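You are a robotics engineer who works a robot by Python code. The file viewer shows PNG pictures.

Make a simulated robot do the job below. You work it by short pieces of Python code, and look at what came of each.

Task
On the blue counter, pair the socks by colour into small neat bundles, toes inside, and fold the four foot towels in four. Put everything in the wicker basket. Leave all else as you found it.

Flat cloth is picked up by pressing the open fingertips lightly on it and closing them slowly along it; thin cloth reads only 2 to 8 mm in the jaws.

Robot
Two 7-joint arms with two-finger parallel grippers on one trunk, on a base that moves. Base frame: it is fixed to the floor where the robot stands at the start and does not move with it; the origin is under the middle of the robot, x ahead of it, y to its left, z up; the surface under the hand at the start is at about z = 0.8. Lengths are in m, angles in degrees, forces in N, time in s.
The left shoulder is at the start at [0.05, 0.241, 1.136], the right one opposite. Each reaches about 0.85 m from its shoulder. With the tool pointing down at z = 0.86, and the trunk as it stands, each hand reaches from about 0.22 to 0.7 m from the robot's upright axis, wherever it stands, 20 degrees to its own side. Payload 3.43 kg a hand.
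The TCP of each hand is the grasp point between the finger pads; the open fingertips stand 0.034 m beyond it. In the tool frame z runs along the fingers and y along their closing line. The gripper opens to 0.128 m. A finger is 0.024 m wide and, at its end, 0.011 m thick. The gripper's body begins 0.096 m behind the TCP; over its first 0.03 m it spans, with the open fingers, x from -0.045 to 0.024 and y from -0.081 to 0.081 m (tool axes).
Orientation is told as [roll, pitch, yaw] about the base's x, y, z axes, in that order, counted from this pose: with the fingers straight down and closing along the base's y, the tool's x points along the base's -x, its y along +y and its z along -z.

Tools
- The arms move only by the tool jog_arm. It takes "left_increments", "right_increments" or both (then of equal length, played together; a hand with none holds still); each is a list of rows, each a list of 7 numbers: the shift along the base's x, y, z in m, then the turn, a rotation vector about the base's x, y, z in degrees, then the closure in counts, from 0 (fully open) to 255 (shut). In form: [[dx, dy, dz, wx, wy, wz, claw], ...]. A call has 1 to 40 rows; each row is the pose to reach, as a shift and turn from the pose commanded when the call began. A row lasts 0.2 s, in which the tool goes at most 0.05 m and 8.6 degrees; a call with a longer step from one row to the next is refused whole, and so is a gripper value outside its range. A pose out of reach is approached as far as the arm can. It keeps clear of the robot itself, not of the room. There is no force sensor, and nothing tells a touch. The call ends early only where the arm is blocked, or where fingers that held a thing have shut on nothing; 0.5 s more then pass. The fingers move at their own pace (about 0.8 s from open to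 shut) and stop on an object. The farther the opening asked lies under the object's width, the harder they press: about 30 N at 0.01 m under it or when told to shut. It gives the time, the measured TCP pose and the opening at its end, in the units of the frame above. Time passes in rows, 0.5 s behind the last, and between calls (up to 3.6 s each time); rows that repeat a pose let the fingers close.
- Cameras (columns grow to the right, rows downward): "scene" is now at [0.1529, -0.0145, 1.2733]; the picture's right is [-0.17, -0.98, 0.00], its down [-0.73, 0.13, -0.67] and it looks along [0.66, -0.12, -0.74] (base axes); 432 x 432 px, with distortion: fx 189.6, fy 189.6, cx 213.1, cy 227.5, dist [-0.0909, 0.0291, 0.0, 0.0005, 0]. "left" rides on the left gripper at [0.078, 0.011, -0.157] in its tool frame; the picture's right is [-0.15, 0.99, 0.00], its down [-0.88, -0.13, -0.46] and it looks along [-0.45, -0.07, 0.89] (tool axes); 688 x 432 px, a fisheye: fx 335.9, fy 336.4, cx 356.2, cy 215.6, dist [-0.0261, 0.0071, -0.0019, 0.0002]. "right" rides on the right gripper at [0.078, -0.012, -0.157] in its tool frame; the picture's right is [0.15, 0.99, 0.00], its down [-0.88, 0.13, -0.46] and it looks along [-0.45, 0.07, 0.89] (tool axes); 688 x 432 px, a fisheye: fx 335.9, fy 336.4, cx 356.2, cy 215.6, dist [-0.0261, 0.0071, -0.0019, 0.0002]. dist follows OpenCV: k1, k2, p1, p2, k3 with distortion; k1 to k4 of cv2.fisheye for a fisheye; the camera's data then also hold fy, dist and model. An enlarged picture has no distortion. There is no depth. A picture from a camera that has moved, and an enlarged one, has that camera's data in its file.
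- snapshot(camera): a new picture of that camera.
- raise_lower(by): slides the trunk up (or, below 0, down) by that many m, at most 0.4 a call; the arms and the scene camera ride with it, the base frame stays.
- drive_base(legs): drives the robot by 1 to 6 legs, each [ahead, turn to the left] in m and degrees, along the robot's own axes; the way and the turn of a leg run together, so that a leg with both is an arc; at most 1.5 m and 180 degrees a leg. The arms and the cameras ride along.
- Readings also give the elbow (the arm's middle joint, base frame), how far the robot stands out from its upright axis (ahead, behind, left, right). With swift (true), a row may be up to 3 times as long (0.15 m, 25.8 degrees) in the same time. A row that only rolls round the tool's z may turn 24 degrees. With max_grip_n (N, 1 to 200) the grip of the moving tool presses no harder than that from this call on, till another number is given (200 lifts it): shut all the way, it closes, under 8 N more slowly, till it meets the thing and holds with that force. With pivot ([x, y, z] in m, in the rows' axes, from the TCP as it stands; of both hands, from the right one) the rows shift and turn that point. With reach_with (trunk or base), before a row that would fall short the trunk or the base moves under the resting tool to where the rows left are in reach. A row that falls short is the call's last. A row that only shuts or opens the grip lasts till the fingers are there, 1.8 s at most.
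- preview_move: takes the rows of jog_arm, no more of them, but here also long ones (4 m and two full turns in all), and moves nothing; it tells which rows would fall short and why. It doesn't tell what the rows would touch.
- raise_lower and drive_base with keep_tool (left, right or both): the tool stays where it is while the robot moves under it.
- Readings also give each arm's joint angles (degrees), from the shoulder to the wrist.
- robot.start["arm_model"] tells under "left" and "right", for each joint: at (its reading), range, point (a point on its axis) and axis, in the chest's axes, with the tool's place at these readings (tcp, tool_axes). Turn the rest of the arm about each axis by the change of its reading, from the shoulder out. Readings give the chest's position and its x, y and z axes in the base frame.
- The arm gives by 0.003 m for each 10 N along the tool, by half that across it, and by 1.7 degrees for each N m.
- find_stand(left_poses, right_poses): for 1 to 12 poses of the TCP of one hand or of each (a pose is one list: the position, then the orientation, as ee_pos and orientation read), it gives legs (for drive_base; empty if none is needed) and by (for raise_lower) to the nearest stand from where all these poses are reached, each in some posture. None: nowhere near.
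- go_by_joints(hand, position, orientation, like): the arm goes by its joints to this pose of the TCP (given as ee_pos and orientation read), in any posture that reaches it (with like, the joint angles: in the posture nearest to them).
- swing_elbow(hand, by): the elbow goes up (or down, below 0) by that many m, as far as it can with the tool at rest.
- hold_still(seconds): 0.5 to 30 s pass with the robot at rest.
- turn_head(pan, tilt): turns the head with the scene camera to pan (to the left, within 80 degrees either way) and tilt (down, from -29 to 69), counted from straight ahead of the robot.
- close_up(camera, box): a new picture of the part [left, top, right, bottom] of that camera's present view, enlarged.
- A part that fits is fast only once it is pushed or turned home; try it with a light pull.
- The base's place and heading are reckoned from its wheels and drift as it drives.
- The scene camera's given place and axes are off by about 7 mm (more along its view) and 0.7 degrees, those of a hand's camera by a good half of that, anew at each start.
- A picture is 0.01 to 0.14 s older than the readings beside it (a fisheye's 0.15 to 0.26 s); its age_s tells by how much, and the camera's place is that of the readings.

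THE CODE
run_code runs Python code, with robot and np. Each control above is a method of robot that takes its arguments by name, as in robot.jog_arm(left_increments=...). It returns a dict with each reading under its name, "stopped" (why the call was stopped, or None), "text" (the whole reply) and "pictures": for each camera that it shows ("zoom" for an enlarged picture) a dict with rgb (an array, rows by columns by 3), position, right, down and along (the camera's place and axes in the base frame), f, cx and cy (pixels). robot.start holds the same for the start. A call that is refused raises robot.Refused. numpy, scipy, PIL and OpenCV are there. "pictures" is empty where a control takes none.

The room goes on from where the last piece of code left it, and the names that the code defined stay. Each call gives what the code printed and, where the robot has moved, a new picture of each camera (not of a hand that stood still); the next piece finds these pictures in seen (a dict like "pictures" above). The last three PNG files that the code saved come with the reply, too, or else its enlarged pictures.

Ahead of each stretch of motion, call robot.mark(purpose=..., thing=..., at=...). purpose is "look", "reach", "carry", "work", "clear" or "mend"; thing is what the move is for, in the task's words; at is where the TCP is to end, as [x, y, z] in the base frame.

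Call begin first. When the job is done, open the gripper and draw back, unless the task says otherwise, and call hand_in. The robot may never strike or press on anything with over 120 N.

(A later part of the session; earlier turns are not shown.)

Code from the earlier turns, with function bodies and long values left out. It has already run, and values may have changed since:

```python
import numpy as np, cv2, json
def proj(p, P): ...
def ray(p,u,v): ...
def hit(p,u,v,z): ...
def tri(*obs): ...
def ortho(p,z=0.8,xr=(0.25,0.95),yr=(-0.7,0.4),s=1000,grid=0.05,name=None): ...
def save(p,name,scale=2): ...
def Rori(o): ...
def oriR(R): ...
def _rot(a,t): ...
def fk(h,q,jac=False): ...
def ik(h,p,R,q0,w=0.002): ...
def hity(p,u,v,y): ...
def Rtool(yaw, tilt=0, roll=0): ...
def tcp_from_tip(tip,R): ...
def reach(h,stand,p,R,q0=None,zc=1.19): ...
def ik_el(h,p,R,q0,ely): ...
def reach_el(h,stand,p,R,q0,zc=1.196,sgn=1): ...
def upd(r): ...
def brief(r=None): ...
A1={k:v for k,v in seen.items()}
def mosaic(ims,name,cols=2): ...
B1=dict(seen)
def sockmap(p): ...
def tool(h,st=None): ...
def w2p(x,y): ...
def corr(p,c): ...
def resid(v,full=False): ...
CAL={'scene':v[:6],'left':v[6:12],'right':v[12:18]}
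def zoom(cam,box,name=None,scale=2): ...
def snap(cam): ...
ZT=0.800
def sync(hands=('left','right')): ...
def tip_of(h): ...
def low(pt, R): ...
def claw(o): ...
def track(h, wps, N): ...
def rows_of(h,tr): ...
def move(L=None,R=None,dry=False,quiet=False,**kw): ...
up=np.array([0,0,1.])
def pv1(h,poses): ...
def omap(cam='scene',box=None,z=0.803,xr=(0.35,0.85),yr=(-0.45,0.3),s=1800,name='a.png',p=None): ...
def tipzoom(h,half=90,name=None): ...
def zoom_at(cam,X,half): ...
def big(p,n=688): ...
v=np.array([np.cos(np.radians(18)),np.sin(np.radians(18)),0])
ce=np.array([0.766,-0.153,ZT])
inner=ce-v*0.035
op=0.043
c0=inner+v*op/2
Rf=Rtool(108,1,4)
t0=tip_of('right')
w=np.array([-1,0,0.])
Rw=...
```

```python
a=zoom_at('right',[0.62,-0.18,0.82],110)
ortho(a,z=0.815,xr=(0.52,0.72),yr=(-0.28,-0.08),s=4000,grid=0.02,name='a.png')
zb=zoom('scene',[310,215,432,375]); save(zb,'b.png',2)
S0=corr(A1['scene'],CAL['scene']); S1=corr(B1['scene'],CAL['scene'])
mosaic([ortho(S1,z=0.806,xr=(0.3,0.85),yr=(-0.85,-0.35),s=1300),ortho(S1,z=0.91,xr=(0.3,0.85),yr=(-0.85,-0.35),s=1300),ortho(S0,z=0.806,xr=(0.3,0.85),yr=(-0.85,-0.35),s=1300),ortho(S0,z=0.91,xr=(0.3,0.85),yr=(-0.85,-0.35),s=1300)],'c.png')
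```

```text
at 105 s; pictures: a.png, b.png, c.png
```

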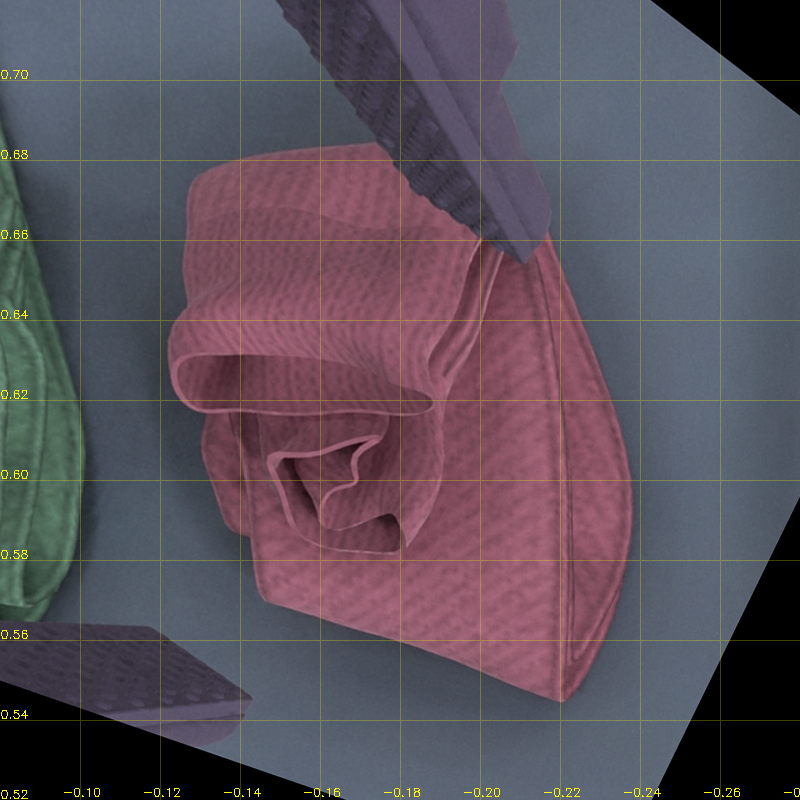

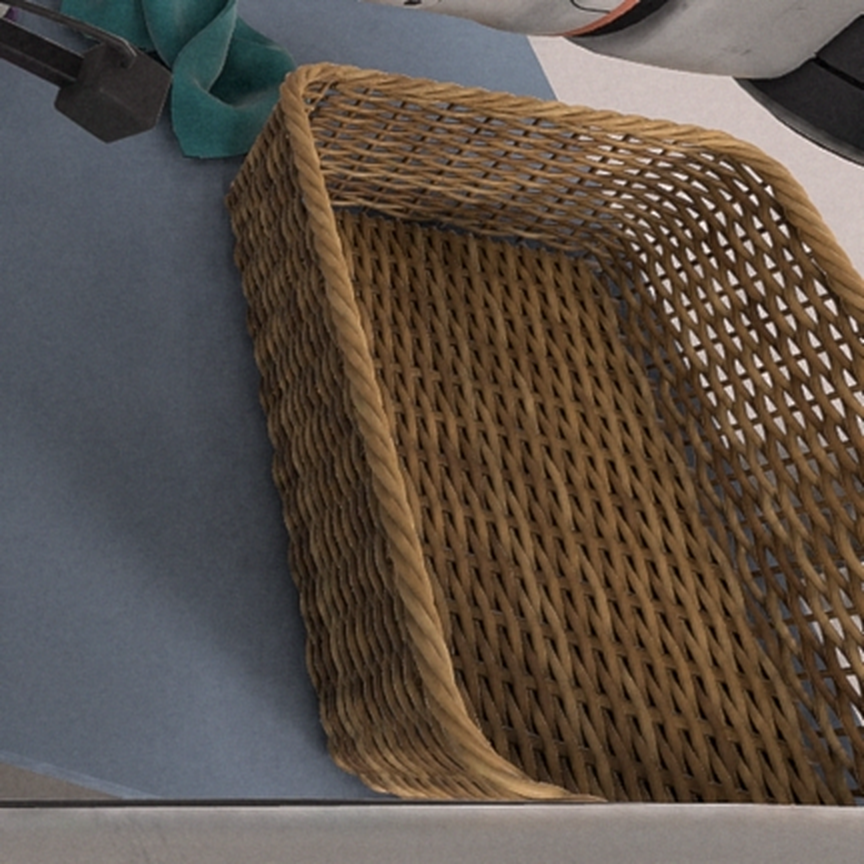

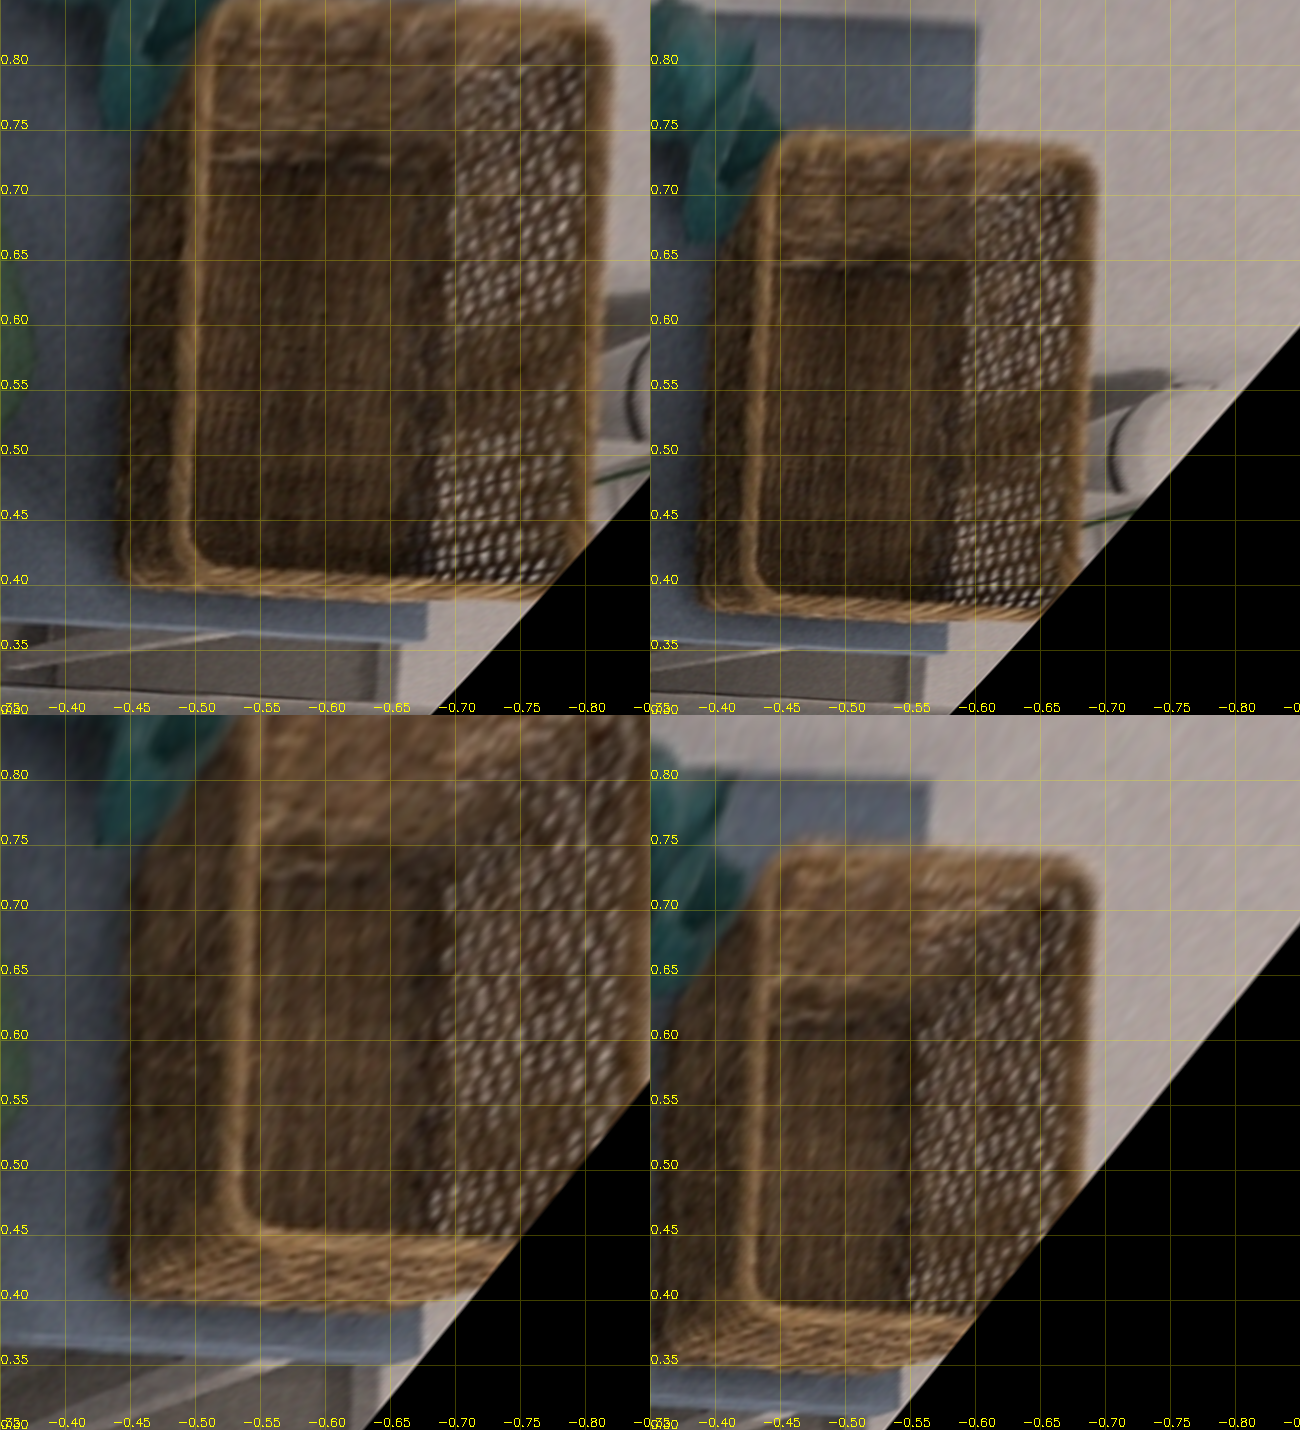

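```python
v=np.array([np.cos(np.radians(5)),np.sin(np.radians(5)),0])
inner=np.array([0.639,-0.17,ZT]); op=0.06; c0=inner+v*op/2; Rf=Rtool(95,0,9)
robot.mark(purpose='reach',thing='pink bundle',at=(inner+v*0.008+0.046*up).tolist())
Rw=[(6,c0+0.065*up,Rf,op),(10,c0+0.008*up,None,None),(11,None,None,None),(18,inner+v*0.009+0.011*up,None,0.0),(20,None,None,None)]
move(None,Rw)
mosaic([tipzoom('right',110),zoom_at('left',[0.63,-0.16,0.825],50)],'a.png')
```

```text
right tip [ 0.65   -0.167   0.8145] err mm [1.8 2.2 3.5] 0.4 deg open 0.0079 elbow [0.556, -0.43, 1.116] q [74, 23, -86, 77, 84, -88, -28]
t 108.8 chest [0.1596, -0.1641, 1.1959]
at 109 s; pictures: scene, right, a.png
```

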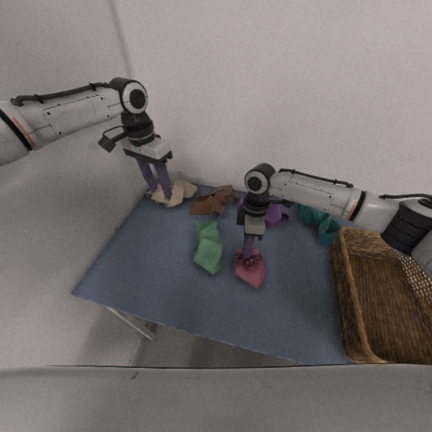

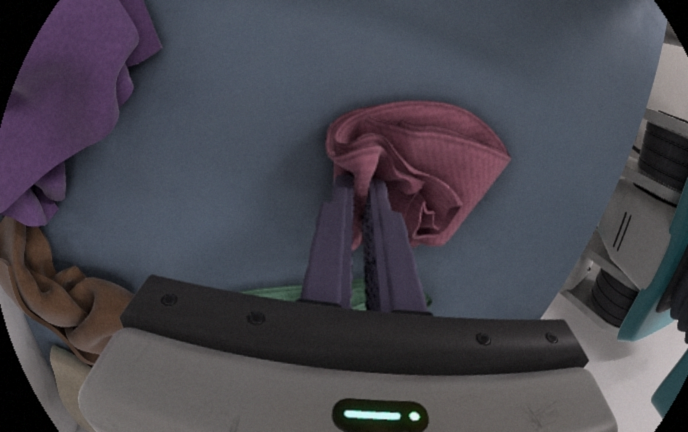

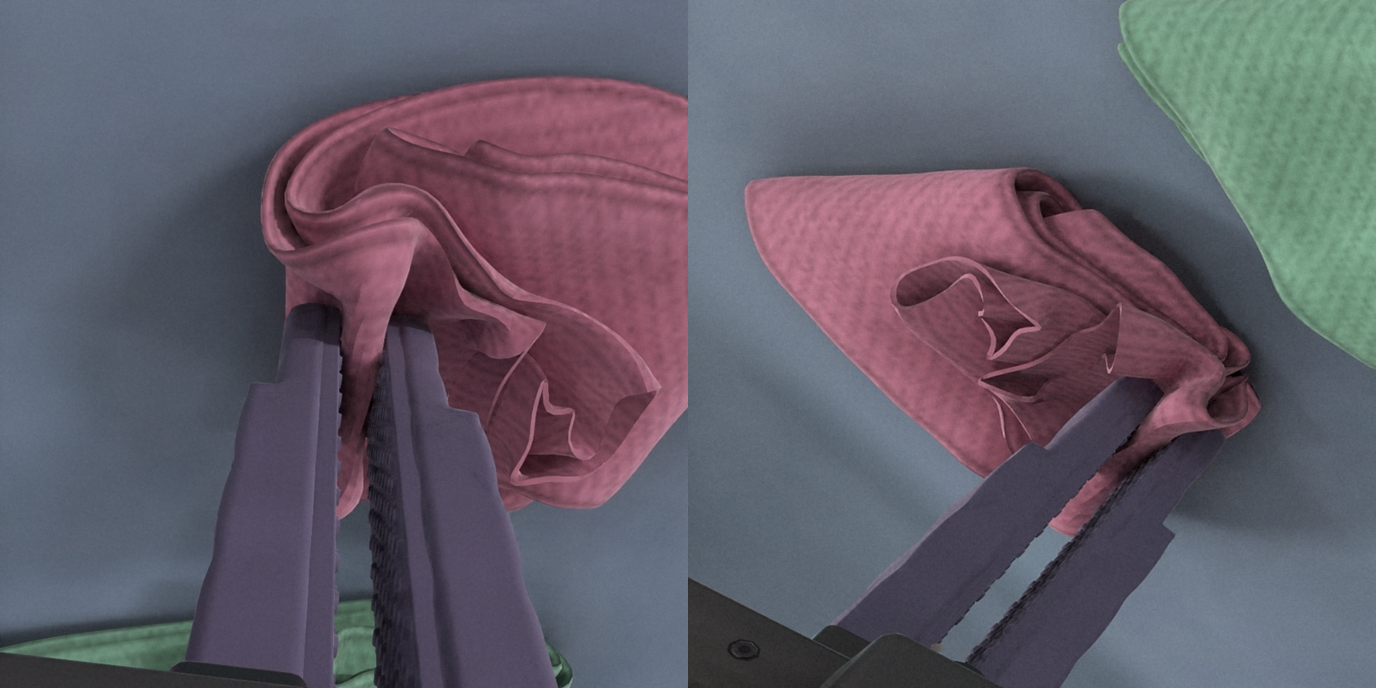

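```python
t0=tip_of('right')
robot.mark(purpose='mend',thing='pink bundle',at=[0.64,-0.175,0.895])
Rw=[(2,t0+[0.008,0,0.004],None,0.028),(5,t0+[0.006,0,0.042],Rtool(92,0,8),0.04),(8,[0.643,-0.175,0.862],Rtool(88,0,7),0.085)]
move(None,Rw)
a=zoom_at('right',[0.62,-0.18,0.82],110)
mosaic([a,zoom_at('left',[0.63,-0.16,0.825],50)],'a.png')
ortho(a,z=0.815,xr=(0.52,0.72),yr=(-0.28,-0.08),s=4000,grid=0.02,name='b.png')
```

```text
right tip [ 0.6432 -0.1738  0.8619] err mm [ 0.3  1.1 -0.1] 0.2 deg open 0.0853 elbow [0.557, -0.451, 1.134] q [77, 27, -83, 86, 85, -92, -18]
t 110.9 chest [0.16, -0.1642, 1.1959]
at 111 s; pictures: scene, right, a.png, b.png
```

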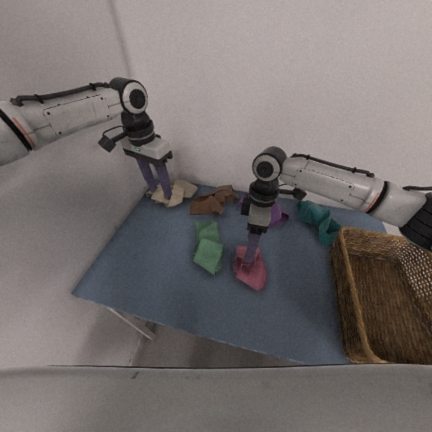

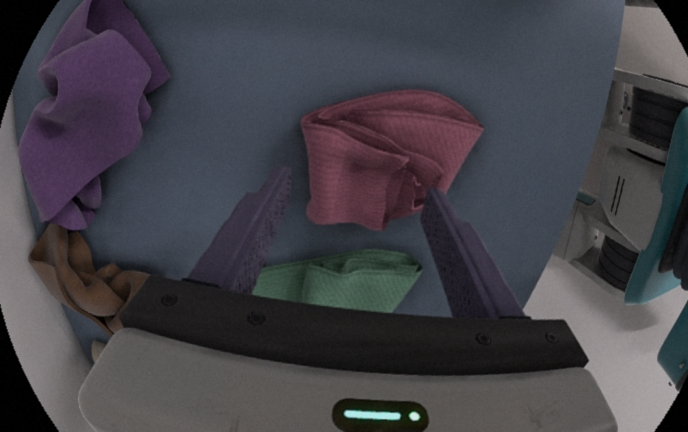

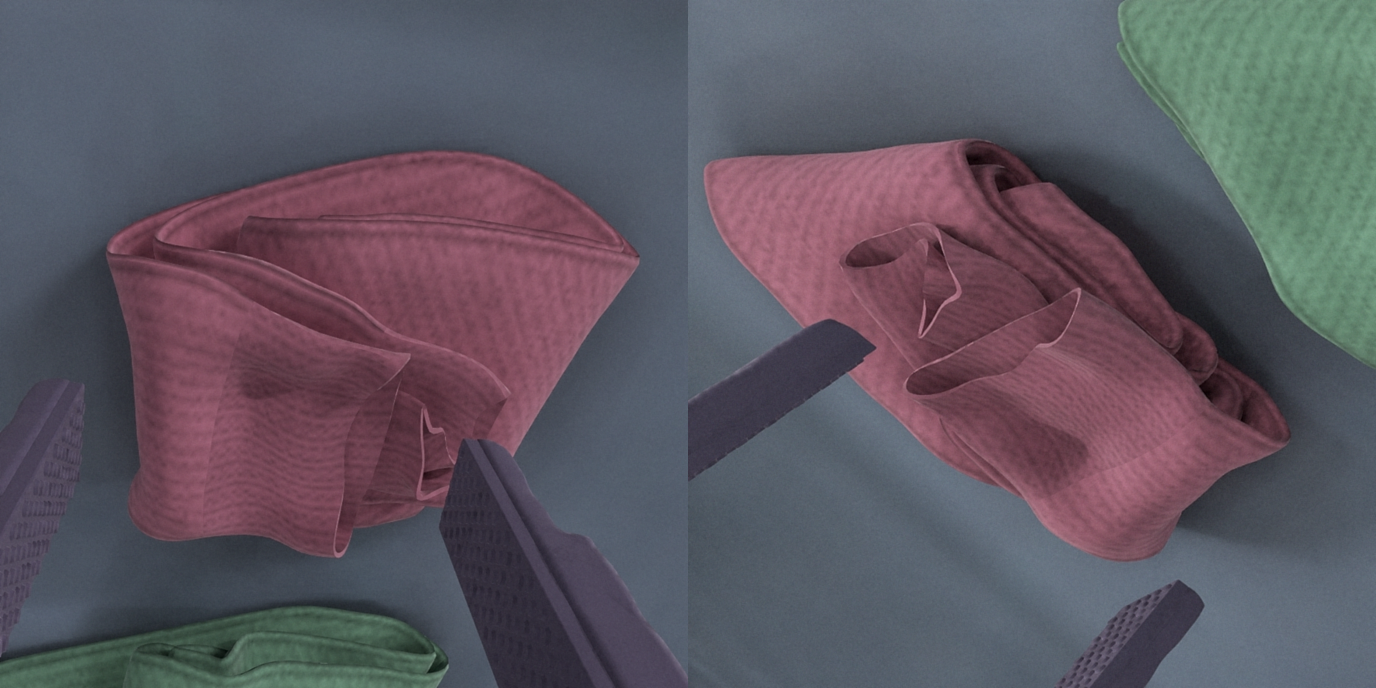

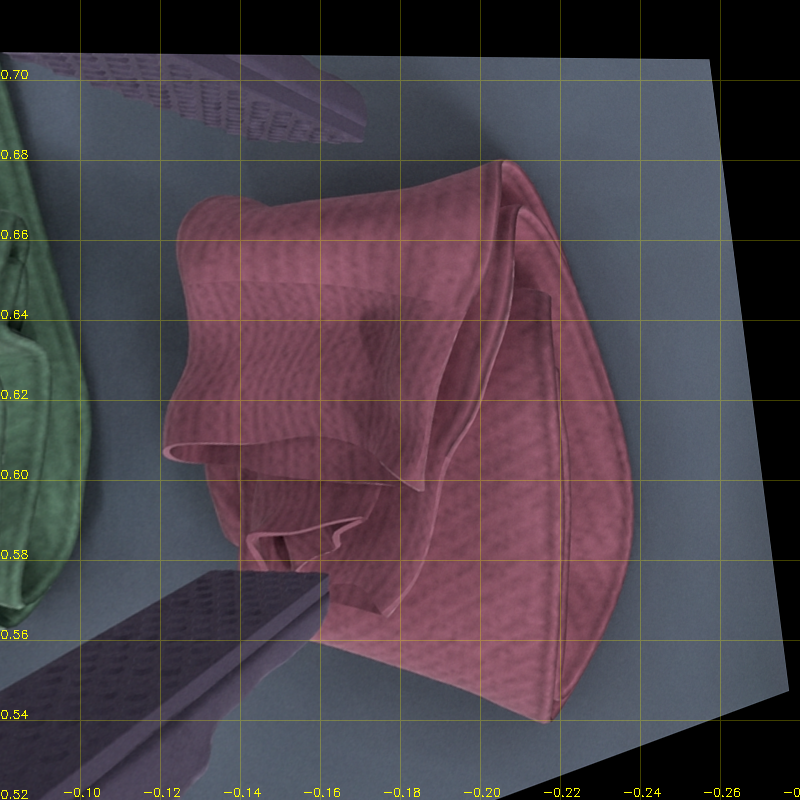

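```python
robot.mark(purpose='mend',thing='pink bundle',at=[0.606,-0.178,0.843])
c0=np.array([0.637,-0.178,ZT]); Rf=Rtool(90,0,7)
Rw=[(2,c0+0.04*up,Rf,0.09),(5,c0+0.0055*up,None,None),(6,None,None,None),(15,[0.607,-0.178,0.808],Rtool(90,0,10),0.0),(17,None,None,None)]
move(None,Rw)
mosaic([tipzoom('right',110),zoom_at('left',[0.61,-0.16,0.825],50)],'a.png')
```

```text
right tip [ 0.6083 -0.1759  0.8112] err mm [1.2 1.9 3.2] 0.3 deg open 0.0166 elbow [0.549, -0.457, 1.108] q [72, 28, -86, 88, 84, -88, -18]
t 114.6 chest [0.1597, -0.1641, 1.195]
at 115 s; pictures: scene, right, a.png
```

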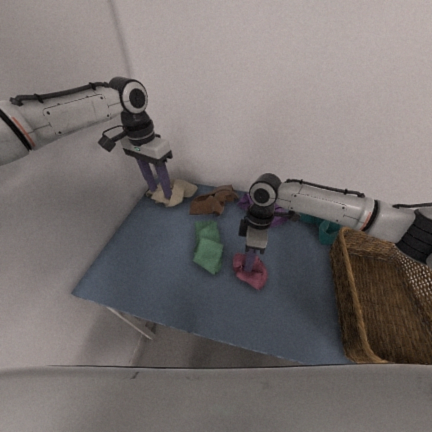

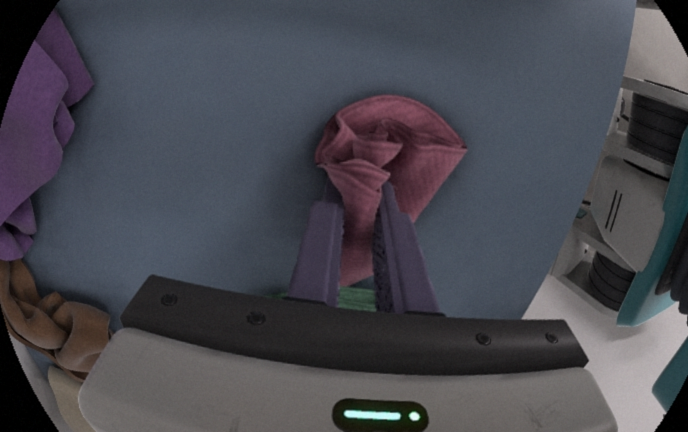

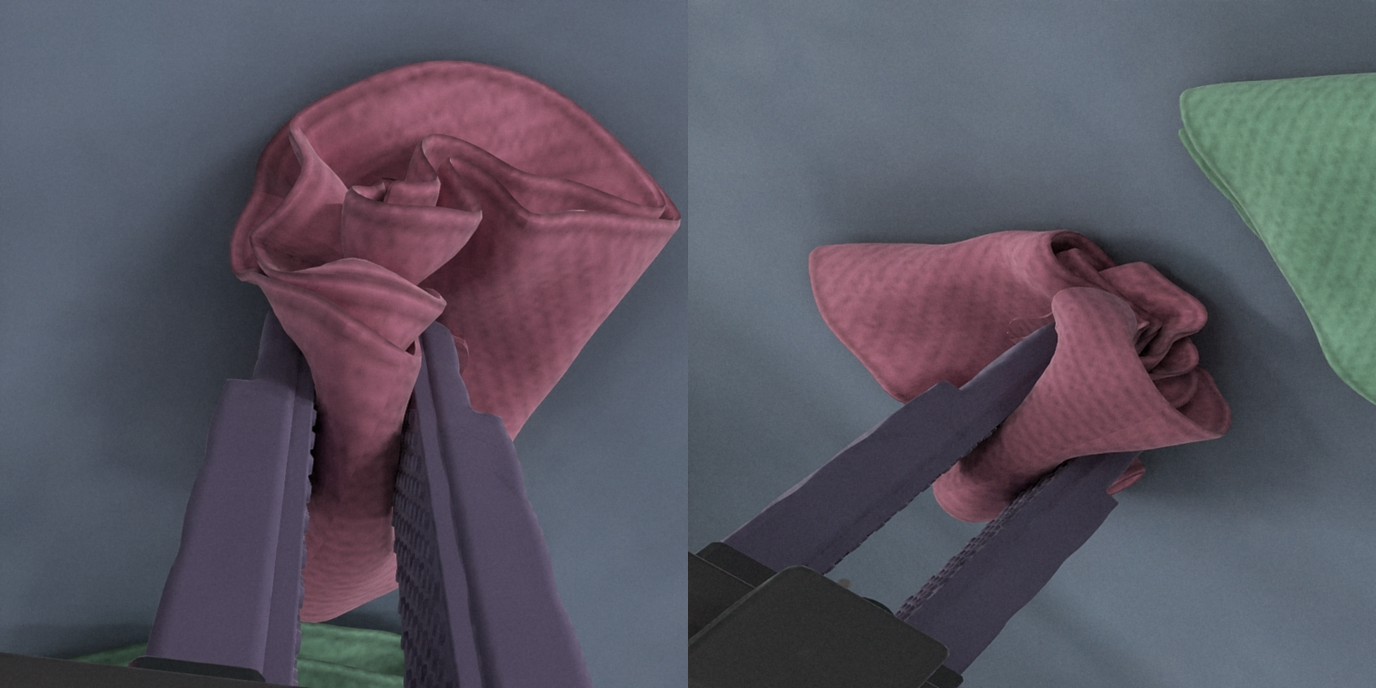

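```python
robot.mark(purpose='carry',thing='pink bundle into the wicker basket',at=[0.62,-0.595,0.855])
Rw=[(4,[0.606,-0.20,0.90],Rtool(90,0,4),None),(9,[0.60,-0.36,0.995],Rtool(89,0,0),None),(15,[0.595,-0.56,0.985],Rtool(88,0,0),None),(19,[0.595,-0.59,0.93],None,None)]
move(None,Rw)
a=zoom('right',[0,0,688,30]); save(a,'a.png',2)
mosaic([ortho(a,z=0.808,xr=(0.35,0.8),yr=(-0.75,-0.4),s=1800),ortho(a,z=0.91,xr=(0.35,0.8),yr=(-0.75,-0.4),s=1800)],'b.png')
save(zoom_at('scene',[0.6,-0.57,0.9],45),'c.png')
```

```text
right tip [ 0.5946 -0.5891  0.9298] err mm [-0.3  0.9 -0.2] 0.2 deg open 0.0162 elbow [0.314, -0.695, 1.201] q [77, 95, -77, 108, 91, -90, -64]
t 118.8 chest [0.16, -0.1642, 1.1949]
at 119 s; pictures: scene, right, a.png, b.png, c.png
```

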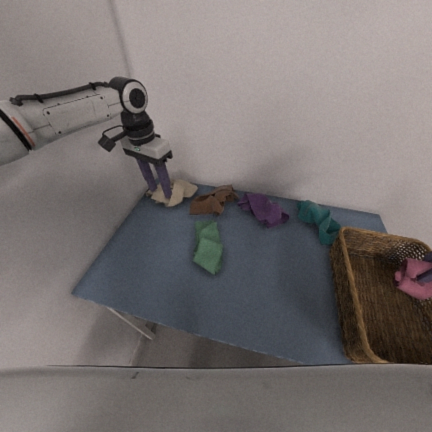

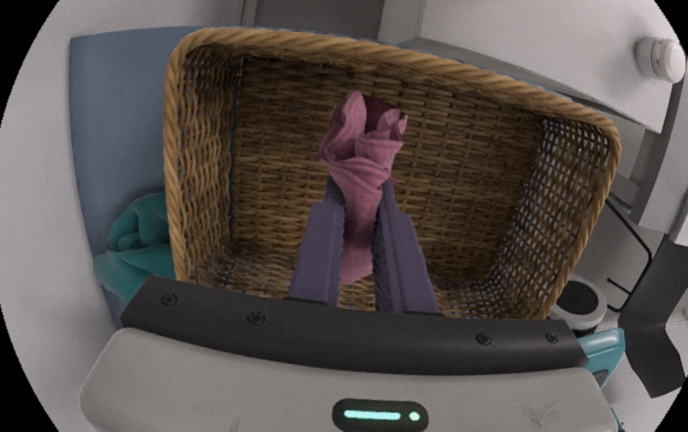

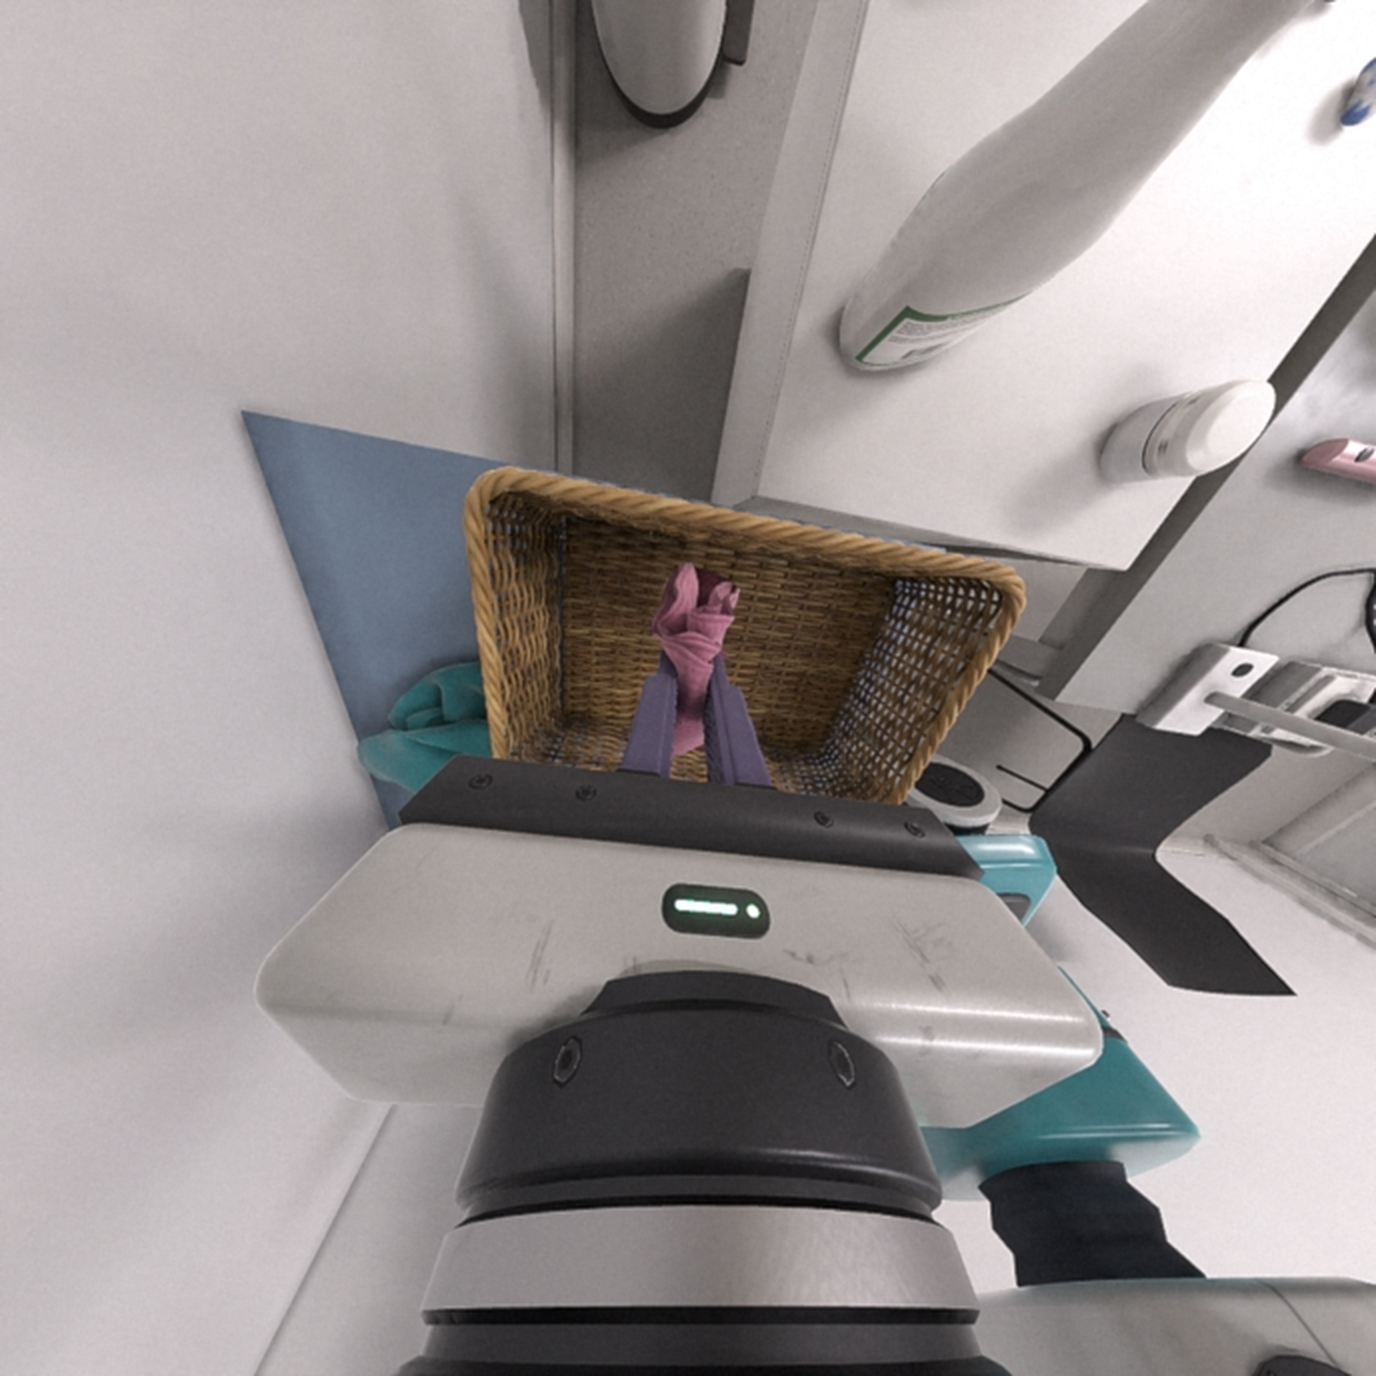

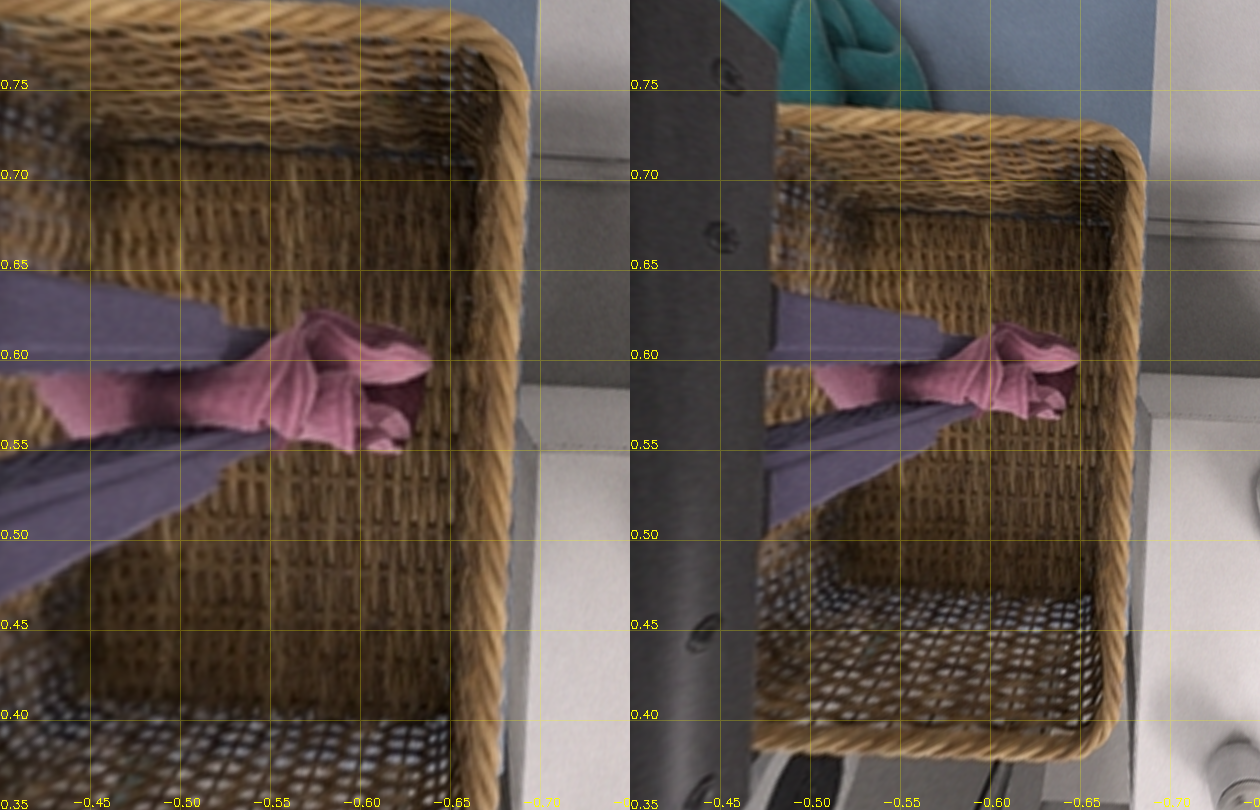

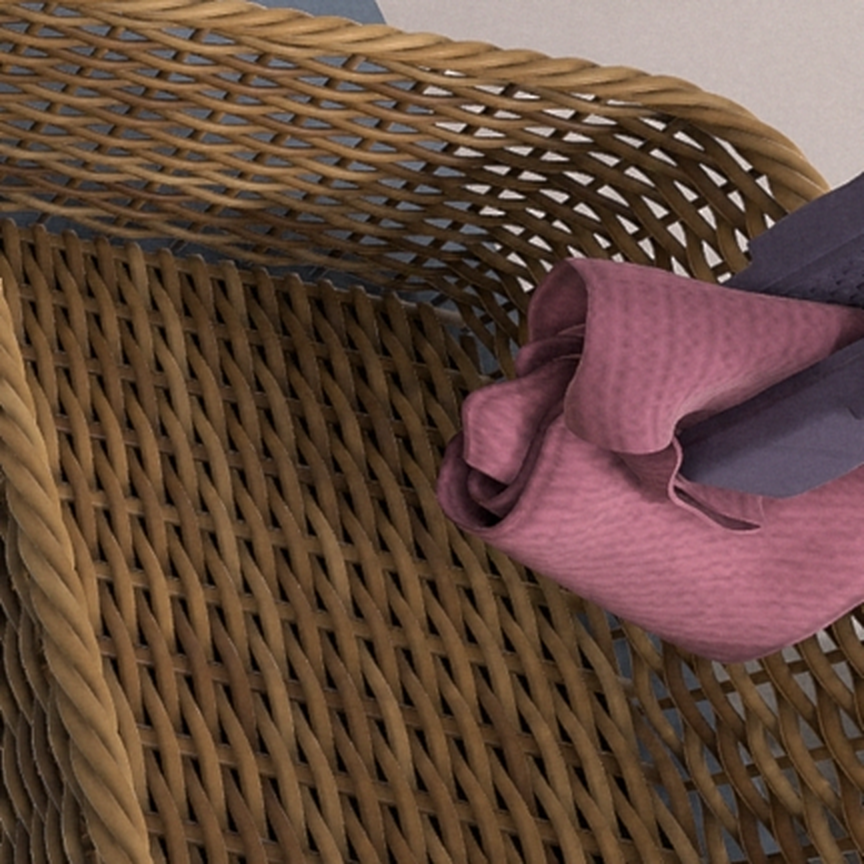

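```python
robot.mark(purpose='carry',thing='pink bundle into the wicker basket',at=[0.63,-0.595,0.856])
Rw=[(4,[0.582,-0.594,0.878],Rtool(88,0,5),None),(8,[0.612,-0.595,0.84],Rtool(88,0,8),None),(11,[0.631,-0.595,0.823],Rtool(88,0,4),None),(12,None,None,None),
    (17,[0.652,-0.595,0.824],Rtool(88,0,2),0.062),(21,[0.65,-0.595,0.89],Rtool(88,0,0),None),(25,[0.63,-0.575,0.97],None,None)]
move(None,Rw)
a=zoom_at('right',[0.64,-0.6,0.82],80)
mosaic([a,big(zoom_at('scene',[0.64,-0.6,0.82],30))],'a.png')
ortho(a,z=0.82,xr=(0.54,0.74),yr=(-0.70,-0.5),s=4000,grid=0.02,name='b.png')
```

```text
right tip [ 0.6301 -0.5736  0.9698] err mm [ 0.1  1.3 -0.2] 0.1 deg open 0.0616 elbow [0.354, -0.685, 1.197] q [84, 88, -76, 102, 92, -98, -62]
t 124.3 chest [0.16, -0.1642, 1.195]
at 124 s; pictures: scene, right, a.png, b.png
```

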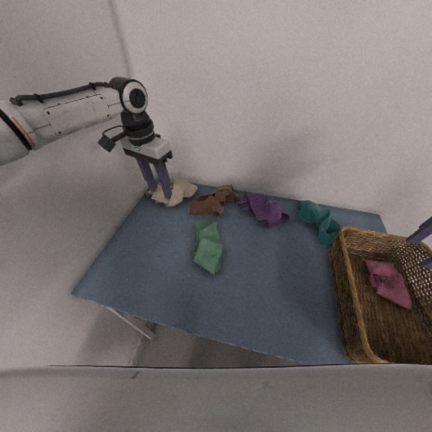

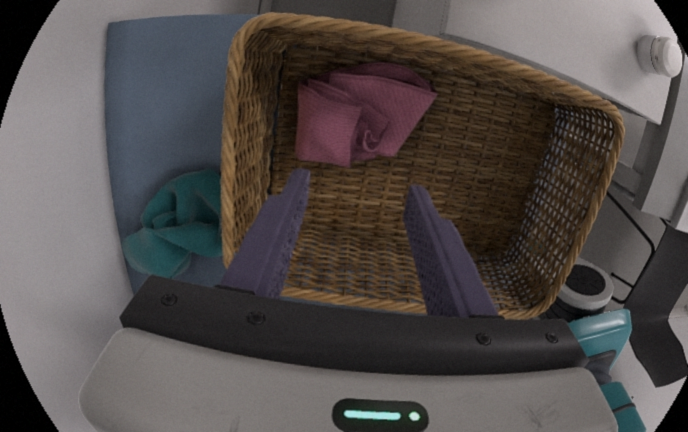

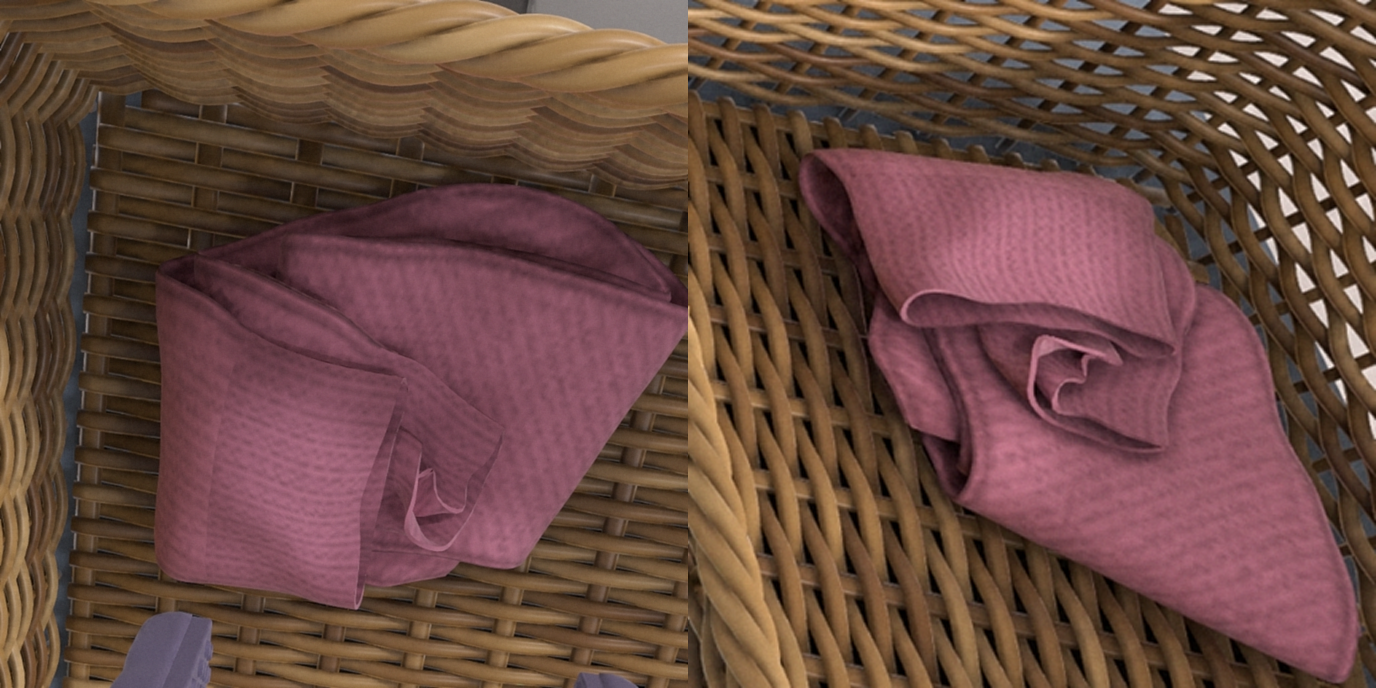

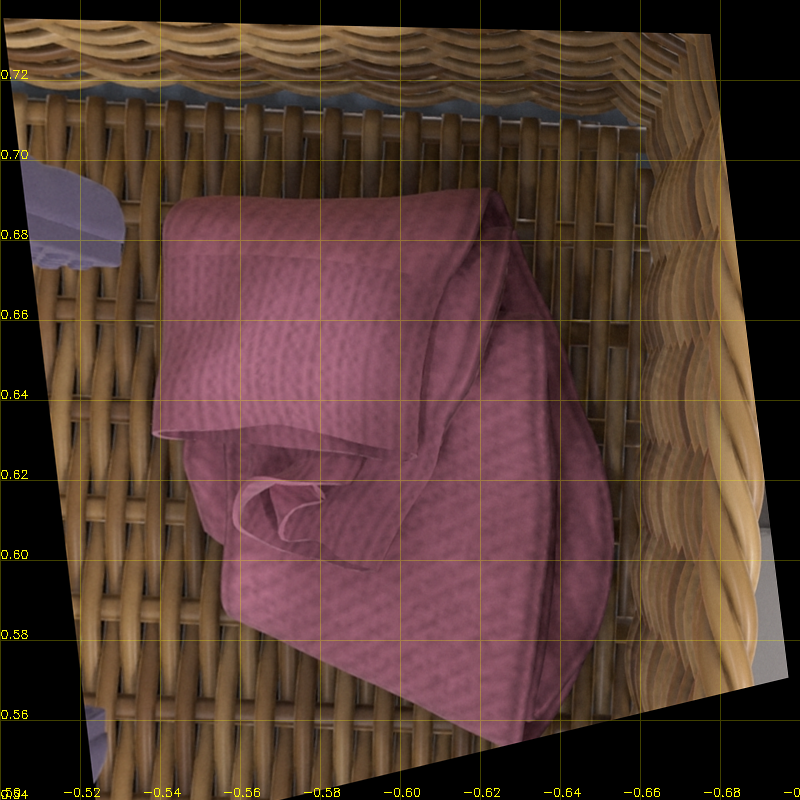

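```python
a=zoom_at('scene',[0.67,-0.04,0.81],36); b=zoom_at('left',[0.67,-0.04,0.81],85)
mosaic([ortho(a,z=0.804,xr=(0.54,0.82),yr=(-0.12,0.05),s=3500,grid=0.02),ortho(b,z=0.804,xr=(0.54,0.82),yr=(-0.12,0.05),s=3500,grid=0.02)],'a.png')
for yaw,tl in[(98,22),(98,26),(94,20),(94,24),(90,20)]:
    R=Rtool(yaw,tl,3)
    print(yaw,tl,pv1('right',[([0.66,-0.3,0.97],Rtool(90,10)),([0.755,-0.02,0.85],R),([0.758,-0.015,0.804],R)])[:140])
```

```text
98 22 every row is in reach
98 26 every row is in reach
94 20 every row is in reach
94 24 every row is in reach
90 20 every row is in reach
at 124 s; pictures: scene, a.png
```

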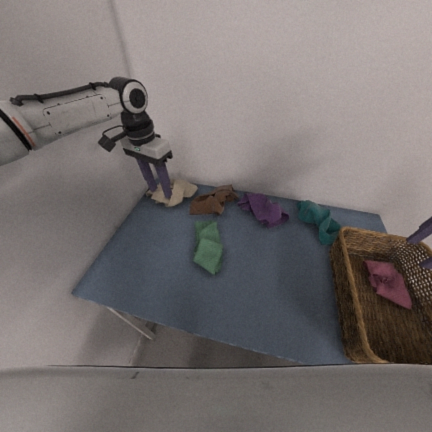

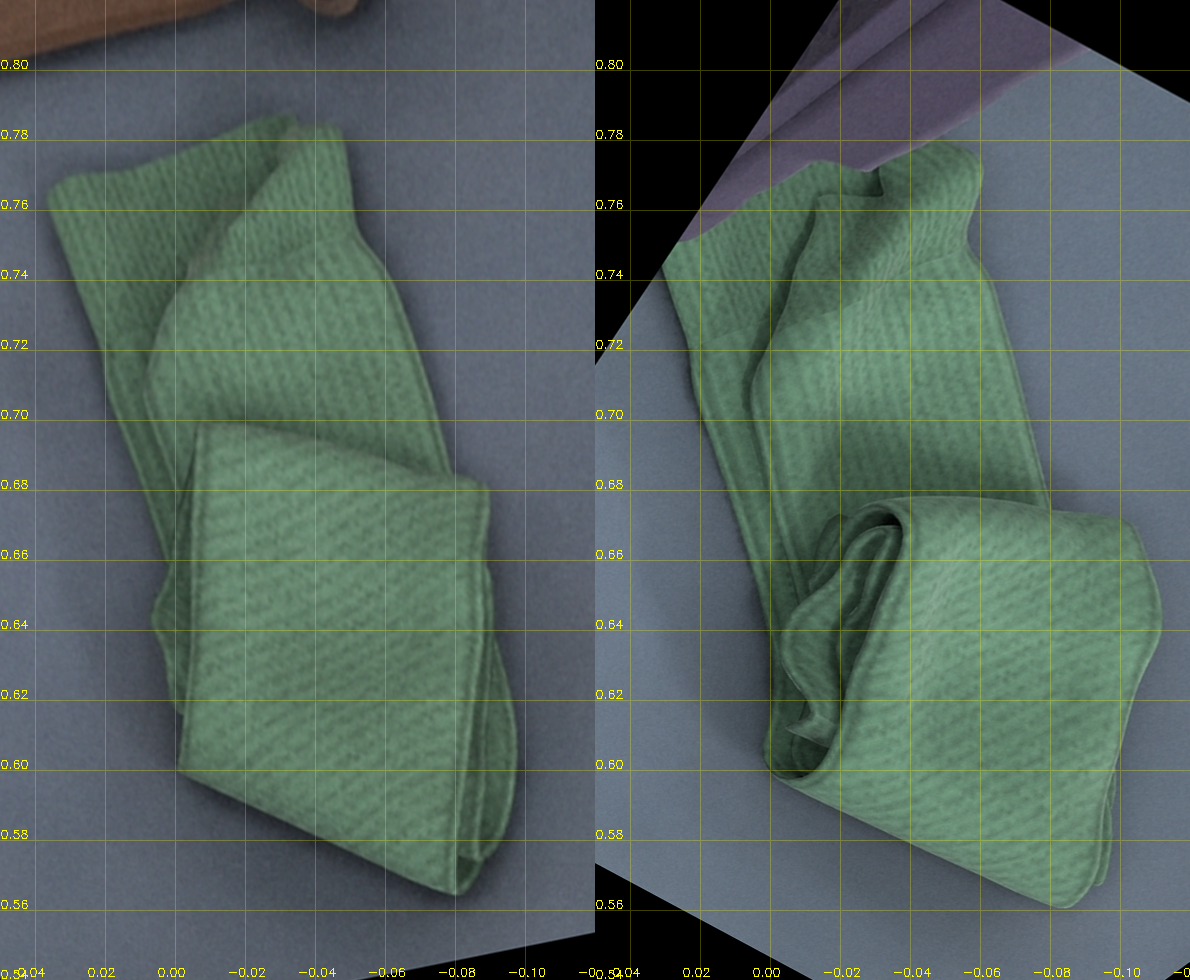

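```python
v=np.array([np.cos(np.radians(10)),np.sin(np.radians(10)),0]); Rf=Rtool(100,22,3)
inner=np.array([0.737,-0.027,ZT]); op=0.05; c0=low(inner+v*op/2,Rf); c1=low(inner+v*0.003,Rf)
robot.mark(purpose='reach',thing='cuffs of the green socks',at=(c1-0.034*Rf[:,2]).tolist())
Rw=[(6,[0.67,-0.37,0.965],Rtool(92,8,0),None),(15,c0+[-0.005,-0.03,0.06],Rf,op),(19,c0+0.0005*up,None,None),(20,None,None,None),(27,c1+0.001*up,None,0.0),(29,None,None,None)]
move(None,Rw)
mosaic([tipzoom('right',110),zoom_at('left',[0.71,-0.03,0.815],60)],'a.png')
```

```text
preview: right hand would fall short: row 18, 19, 20, 21 (row 18: the arm is stretched; short by 0.007 m and 0.0 degrees; another posture of the arm reaches the last pose; with reach_with the robot looks for a place from which the rows are in reach)
Traceback (most recent call last):
  File "code58", line 6, in <module>
    move(None,Rw)
    ~~~~^^^^^^^^^
  File "code21", line 43, in move
    raise RuntimeError('not in reach')
RuntimeError: not in reach
at 124 s; pictures: scene
```

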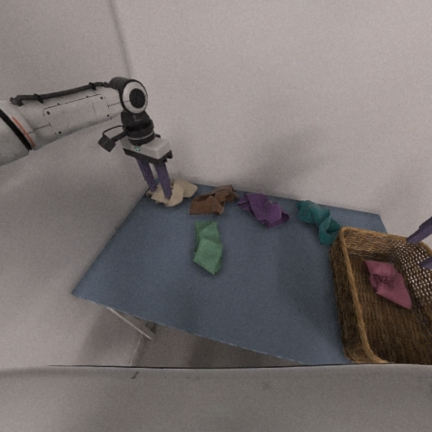

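```python
v=np.array([np.cos(np.radians(4)),np.sin(np.radians(4)),0]); Rf=Rtool(94,24,3)
inner=np.array([0.737,-0.025,ZT]); op=0.05; c0=low(inner+v*op/2,Rf); c1=low(inner+v*0.003,Rf)
Rw=[(6,[0.67,-0.37,0.965],Rtool(91,8,0),None),(15,c0+[-0.005,-0.03,0.06],Rf,op),(19,c0+0.0005*up,None,None),(20,None,None,None),(27,c1+0.001*up,None,0.0),(29,None,None,None)]
move(None,Rw)
mosaic([tipzoom('right',110),zoom_at('left',[0.71,-0.03,0.815],60)],'a.png')
```

```text
right tip [ 0.7412 -0.0114  0.8095] err mm [1.5 2.3 3.6] 0.4 deg open 0.0058 elbow [0.549, -0.329, 1.105] q [72, 4, -81, 40, 93, -67, -51]
t 130.2 chest [0.1595, -0.1643, 1.1956]
at 130 s; pictures: scene, right, a.png
```

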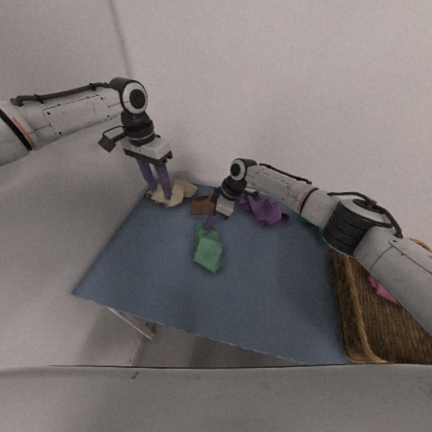

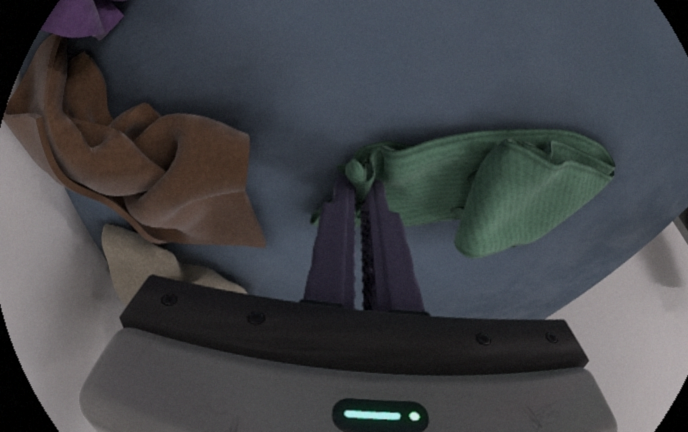

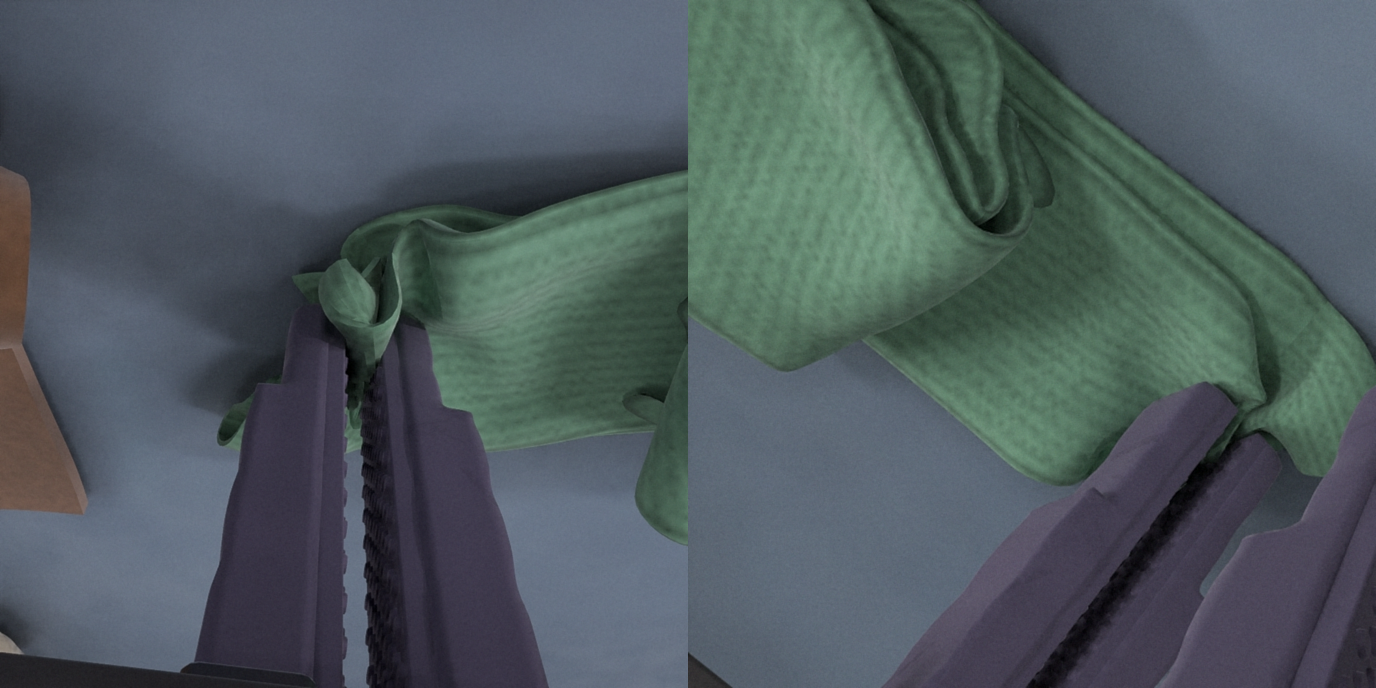

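```python
robot.mark(purpose='work',thing='wrap the green cuffs over the roll',at=[0.60,-0.05,0.862])
Rw=[(3,[0.729,-0.02,0.842],Rtool(93,22,-7),None),(6,[0.687,-0.032,0.865],Rtool(90,19,-24),None),(9,[0.645,-0.039,0.854],Rtool(87,16,-40),None),(12,[0.621,-0.041,0.84],Rtool(85,15,-46),None)]
move(None,Rw)
mosaic([tipzoom('right',110),zoom_at('left',[0.64,-0.04,0.825],65)],'a.png')
```

```text
right tip [ 0.6207 -0.04    0.8402] err mm [-0.3  0.9  0.2] 0.1 deg open 0.0054 elbow [0.55, -0.359, 1.093] q [72, 9, -108, 110, 19, -91, 32]
t 133.0 chest [0.16, -0.1642, 1.1952]
at 133 s; pictures: scene, right, a.png
```

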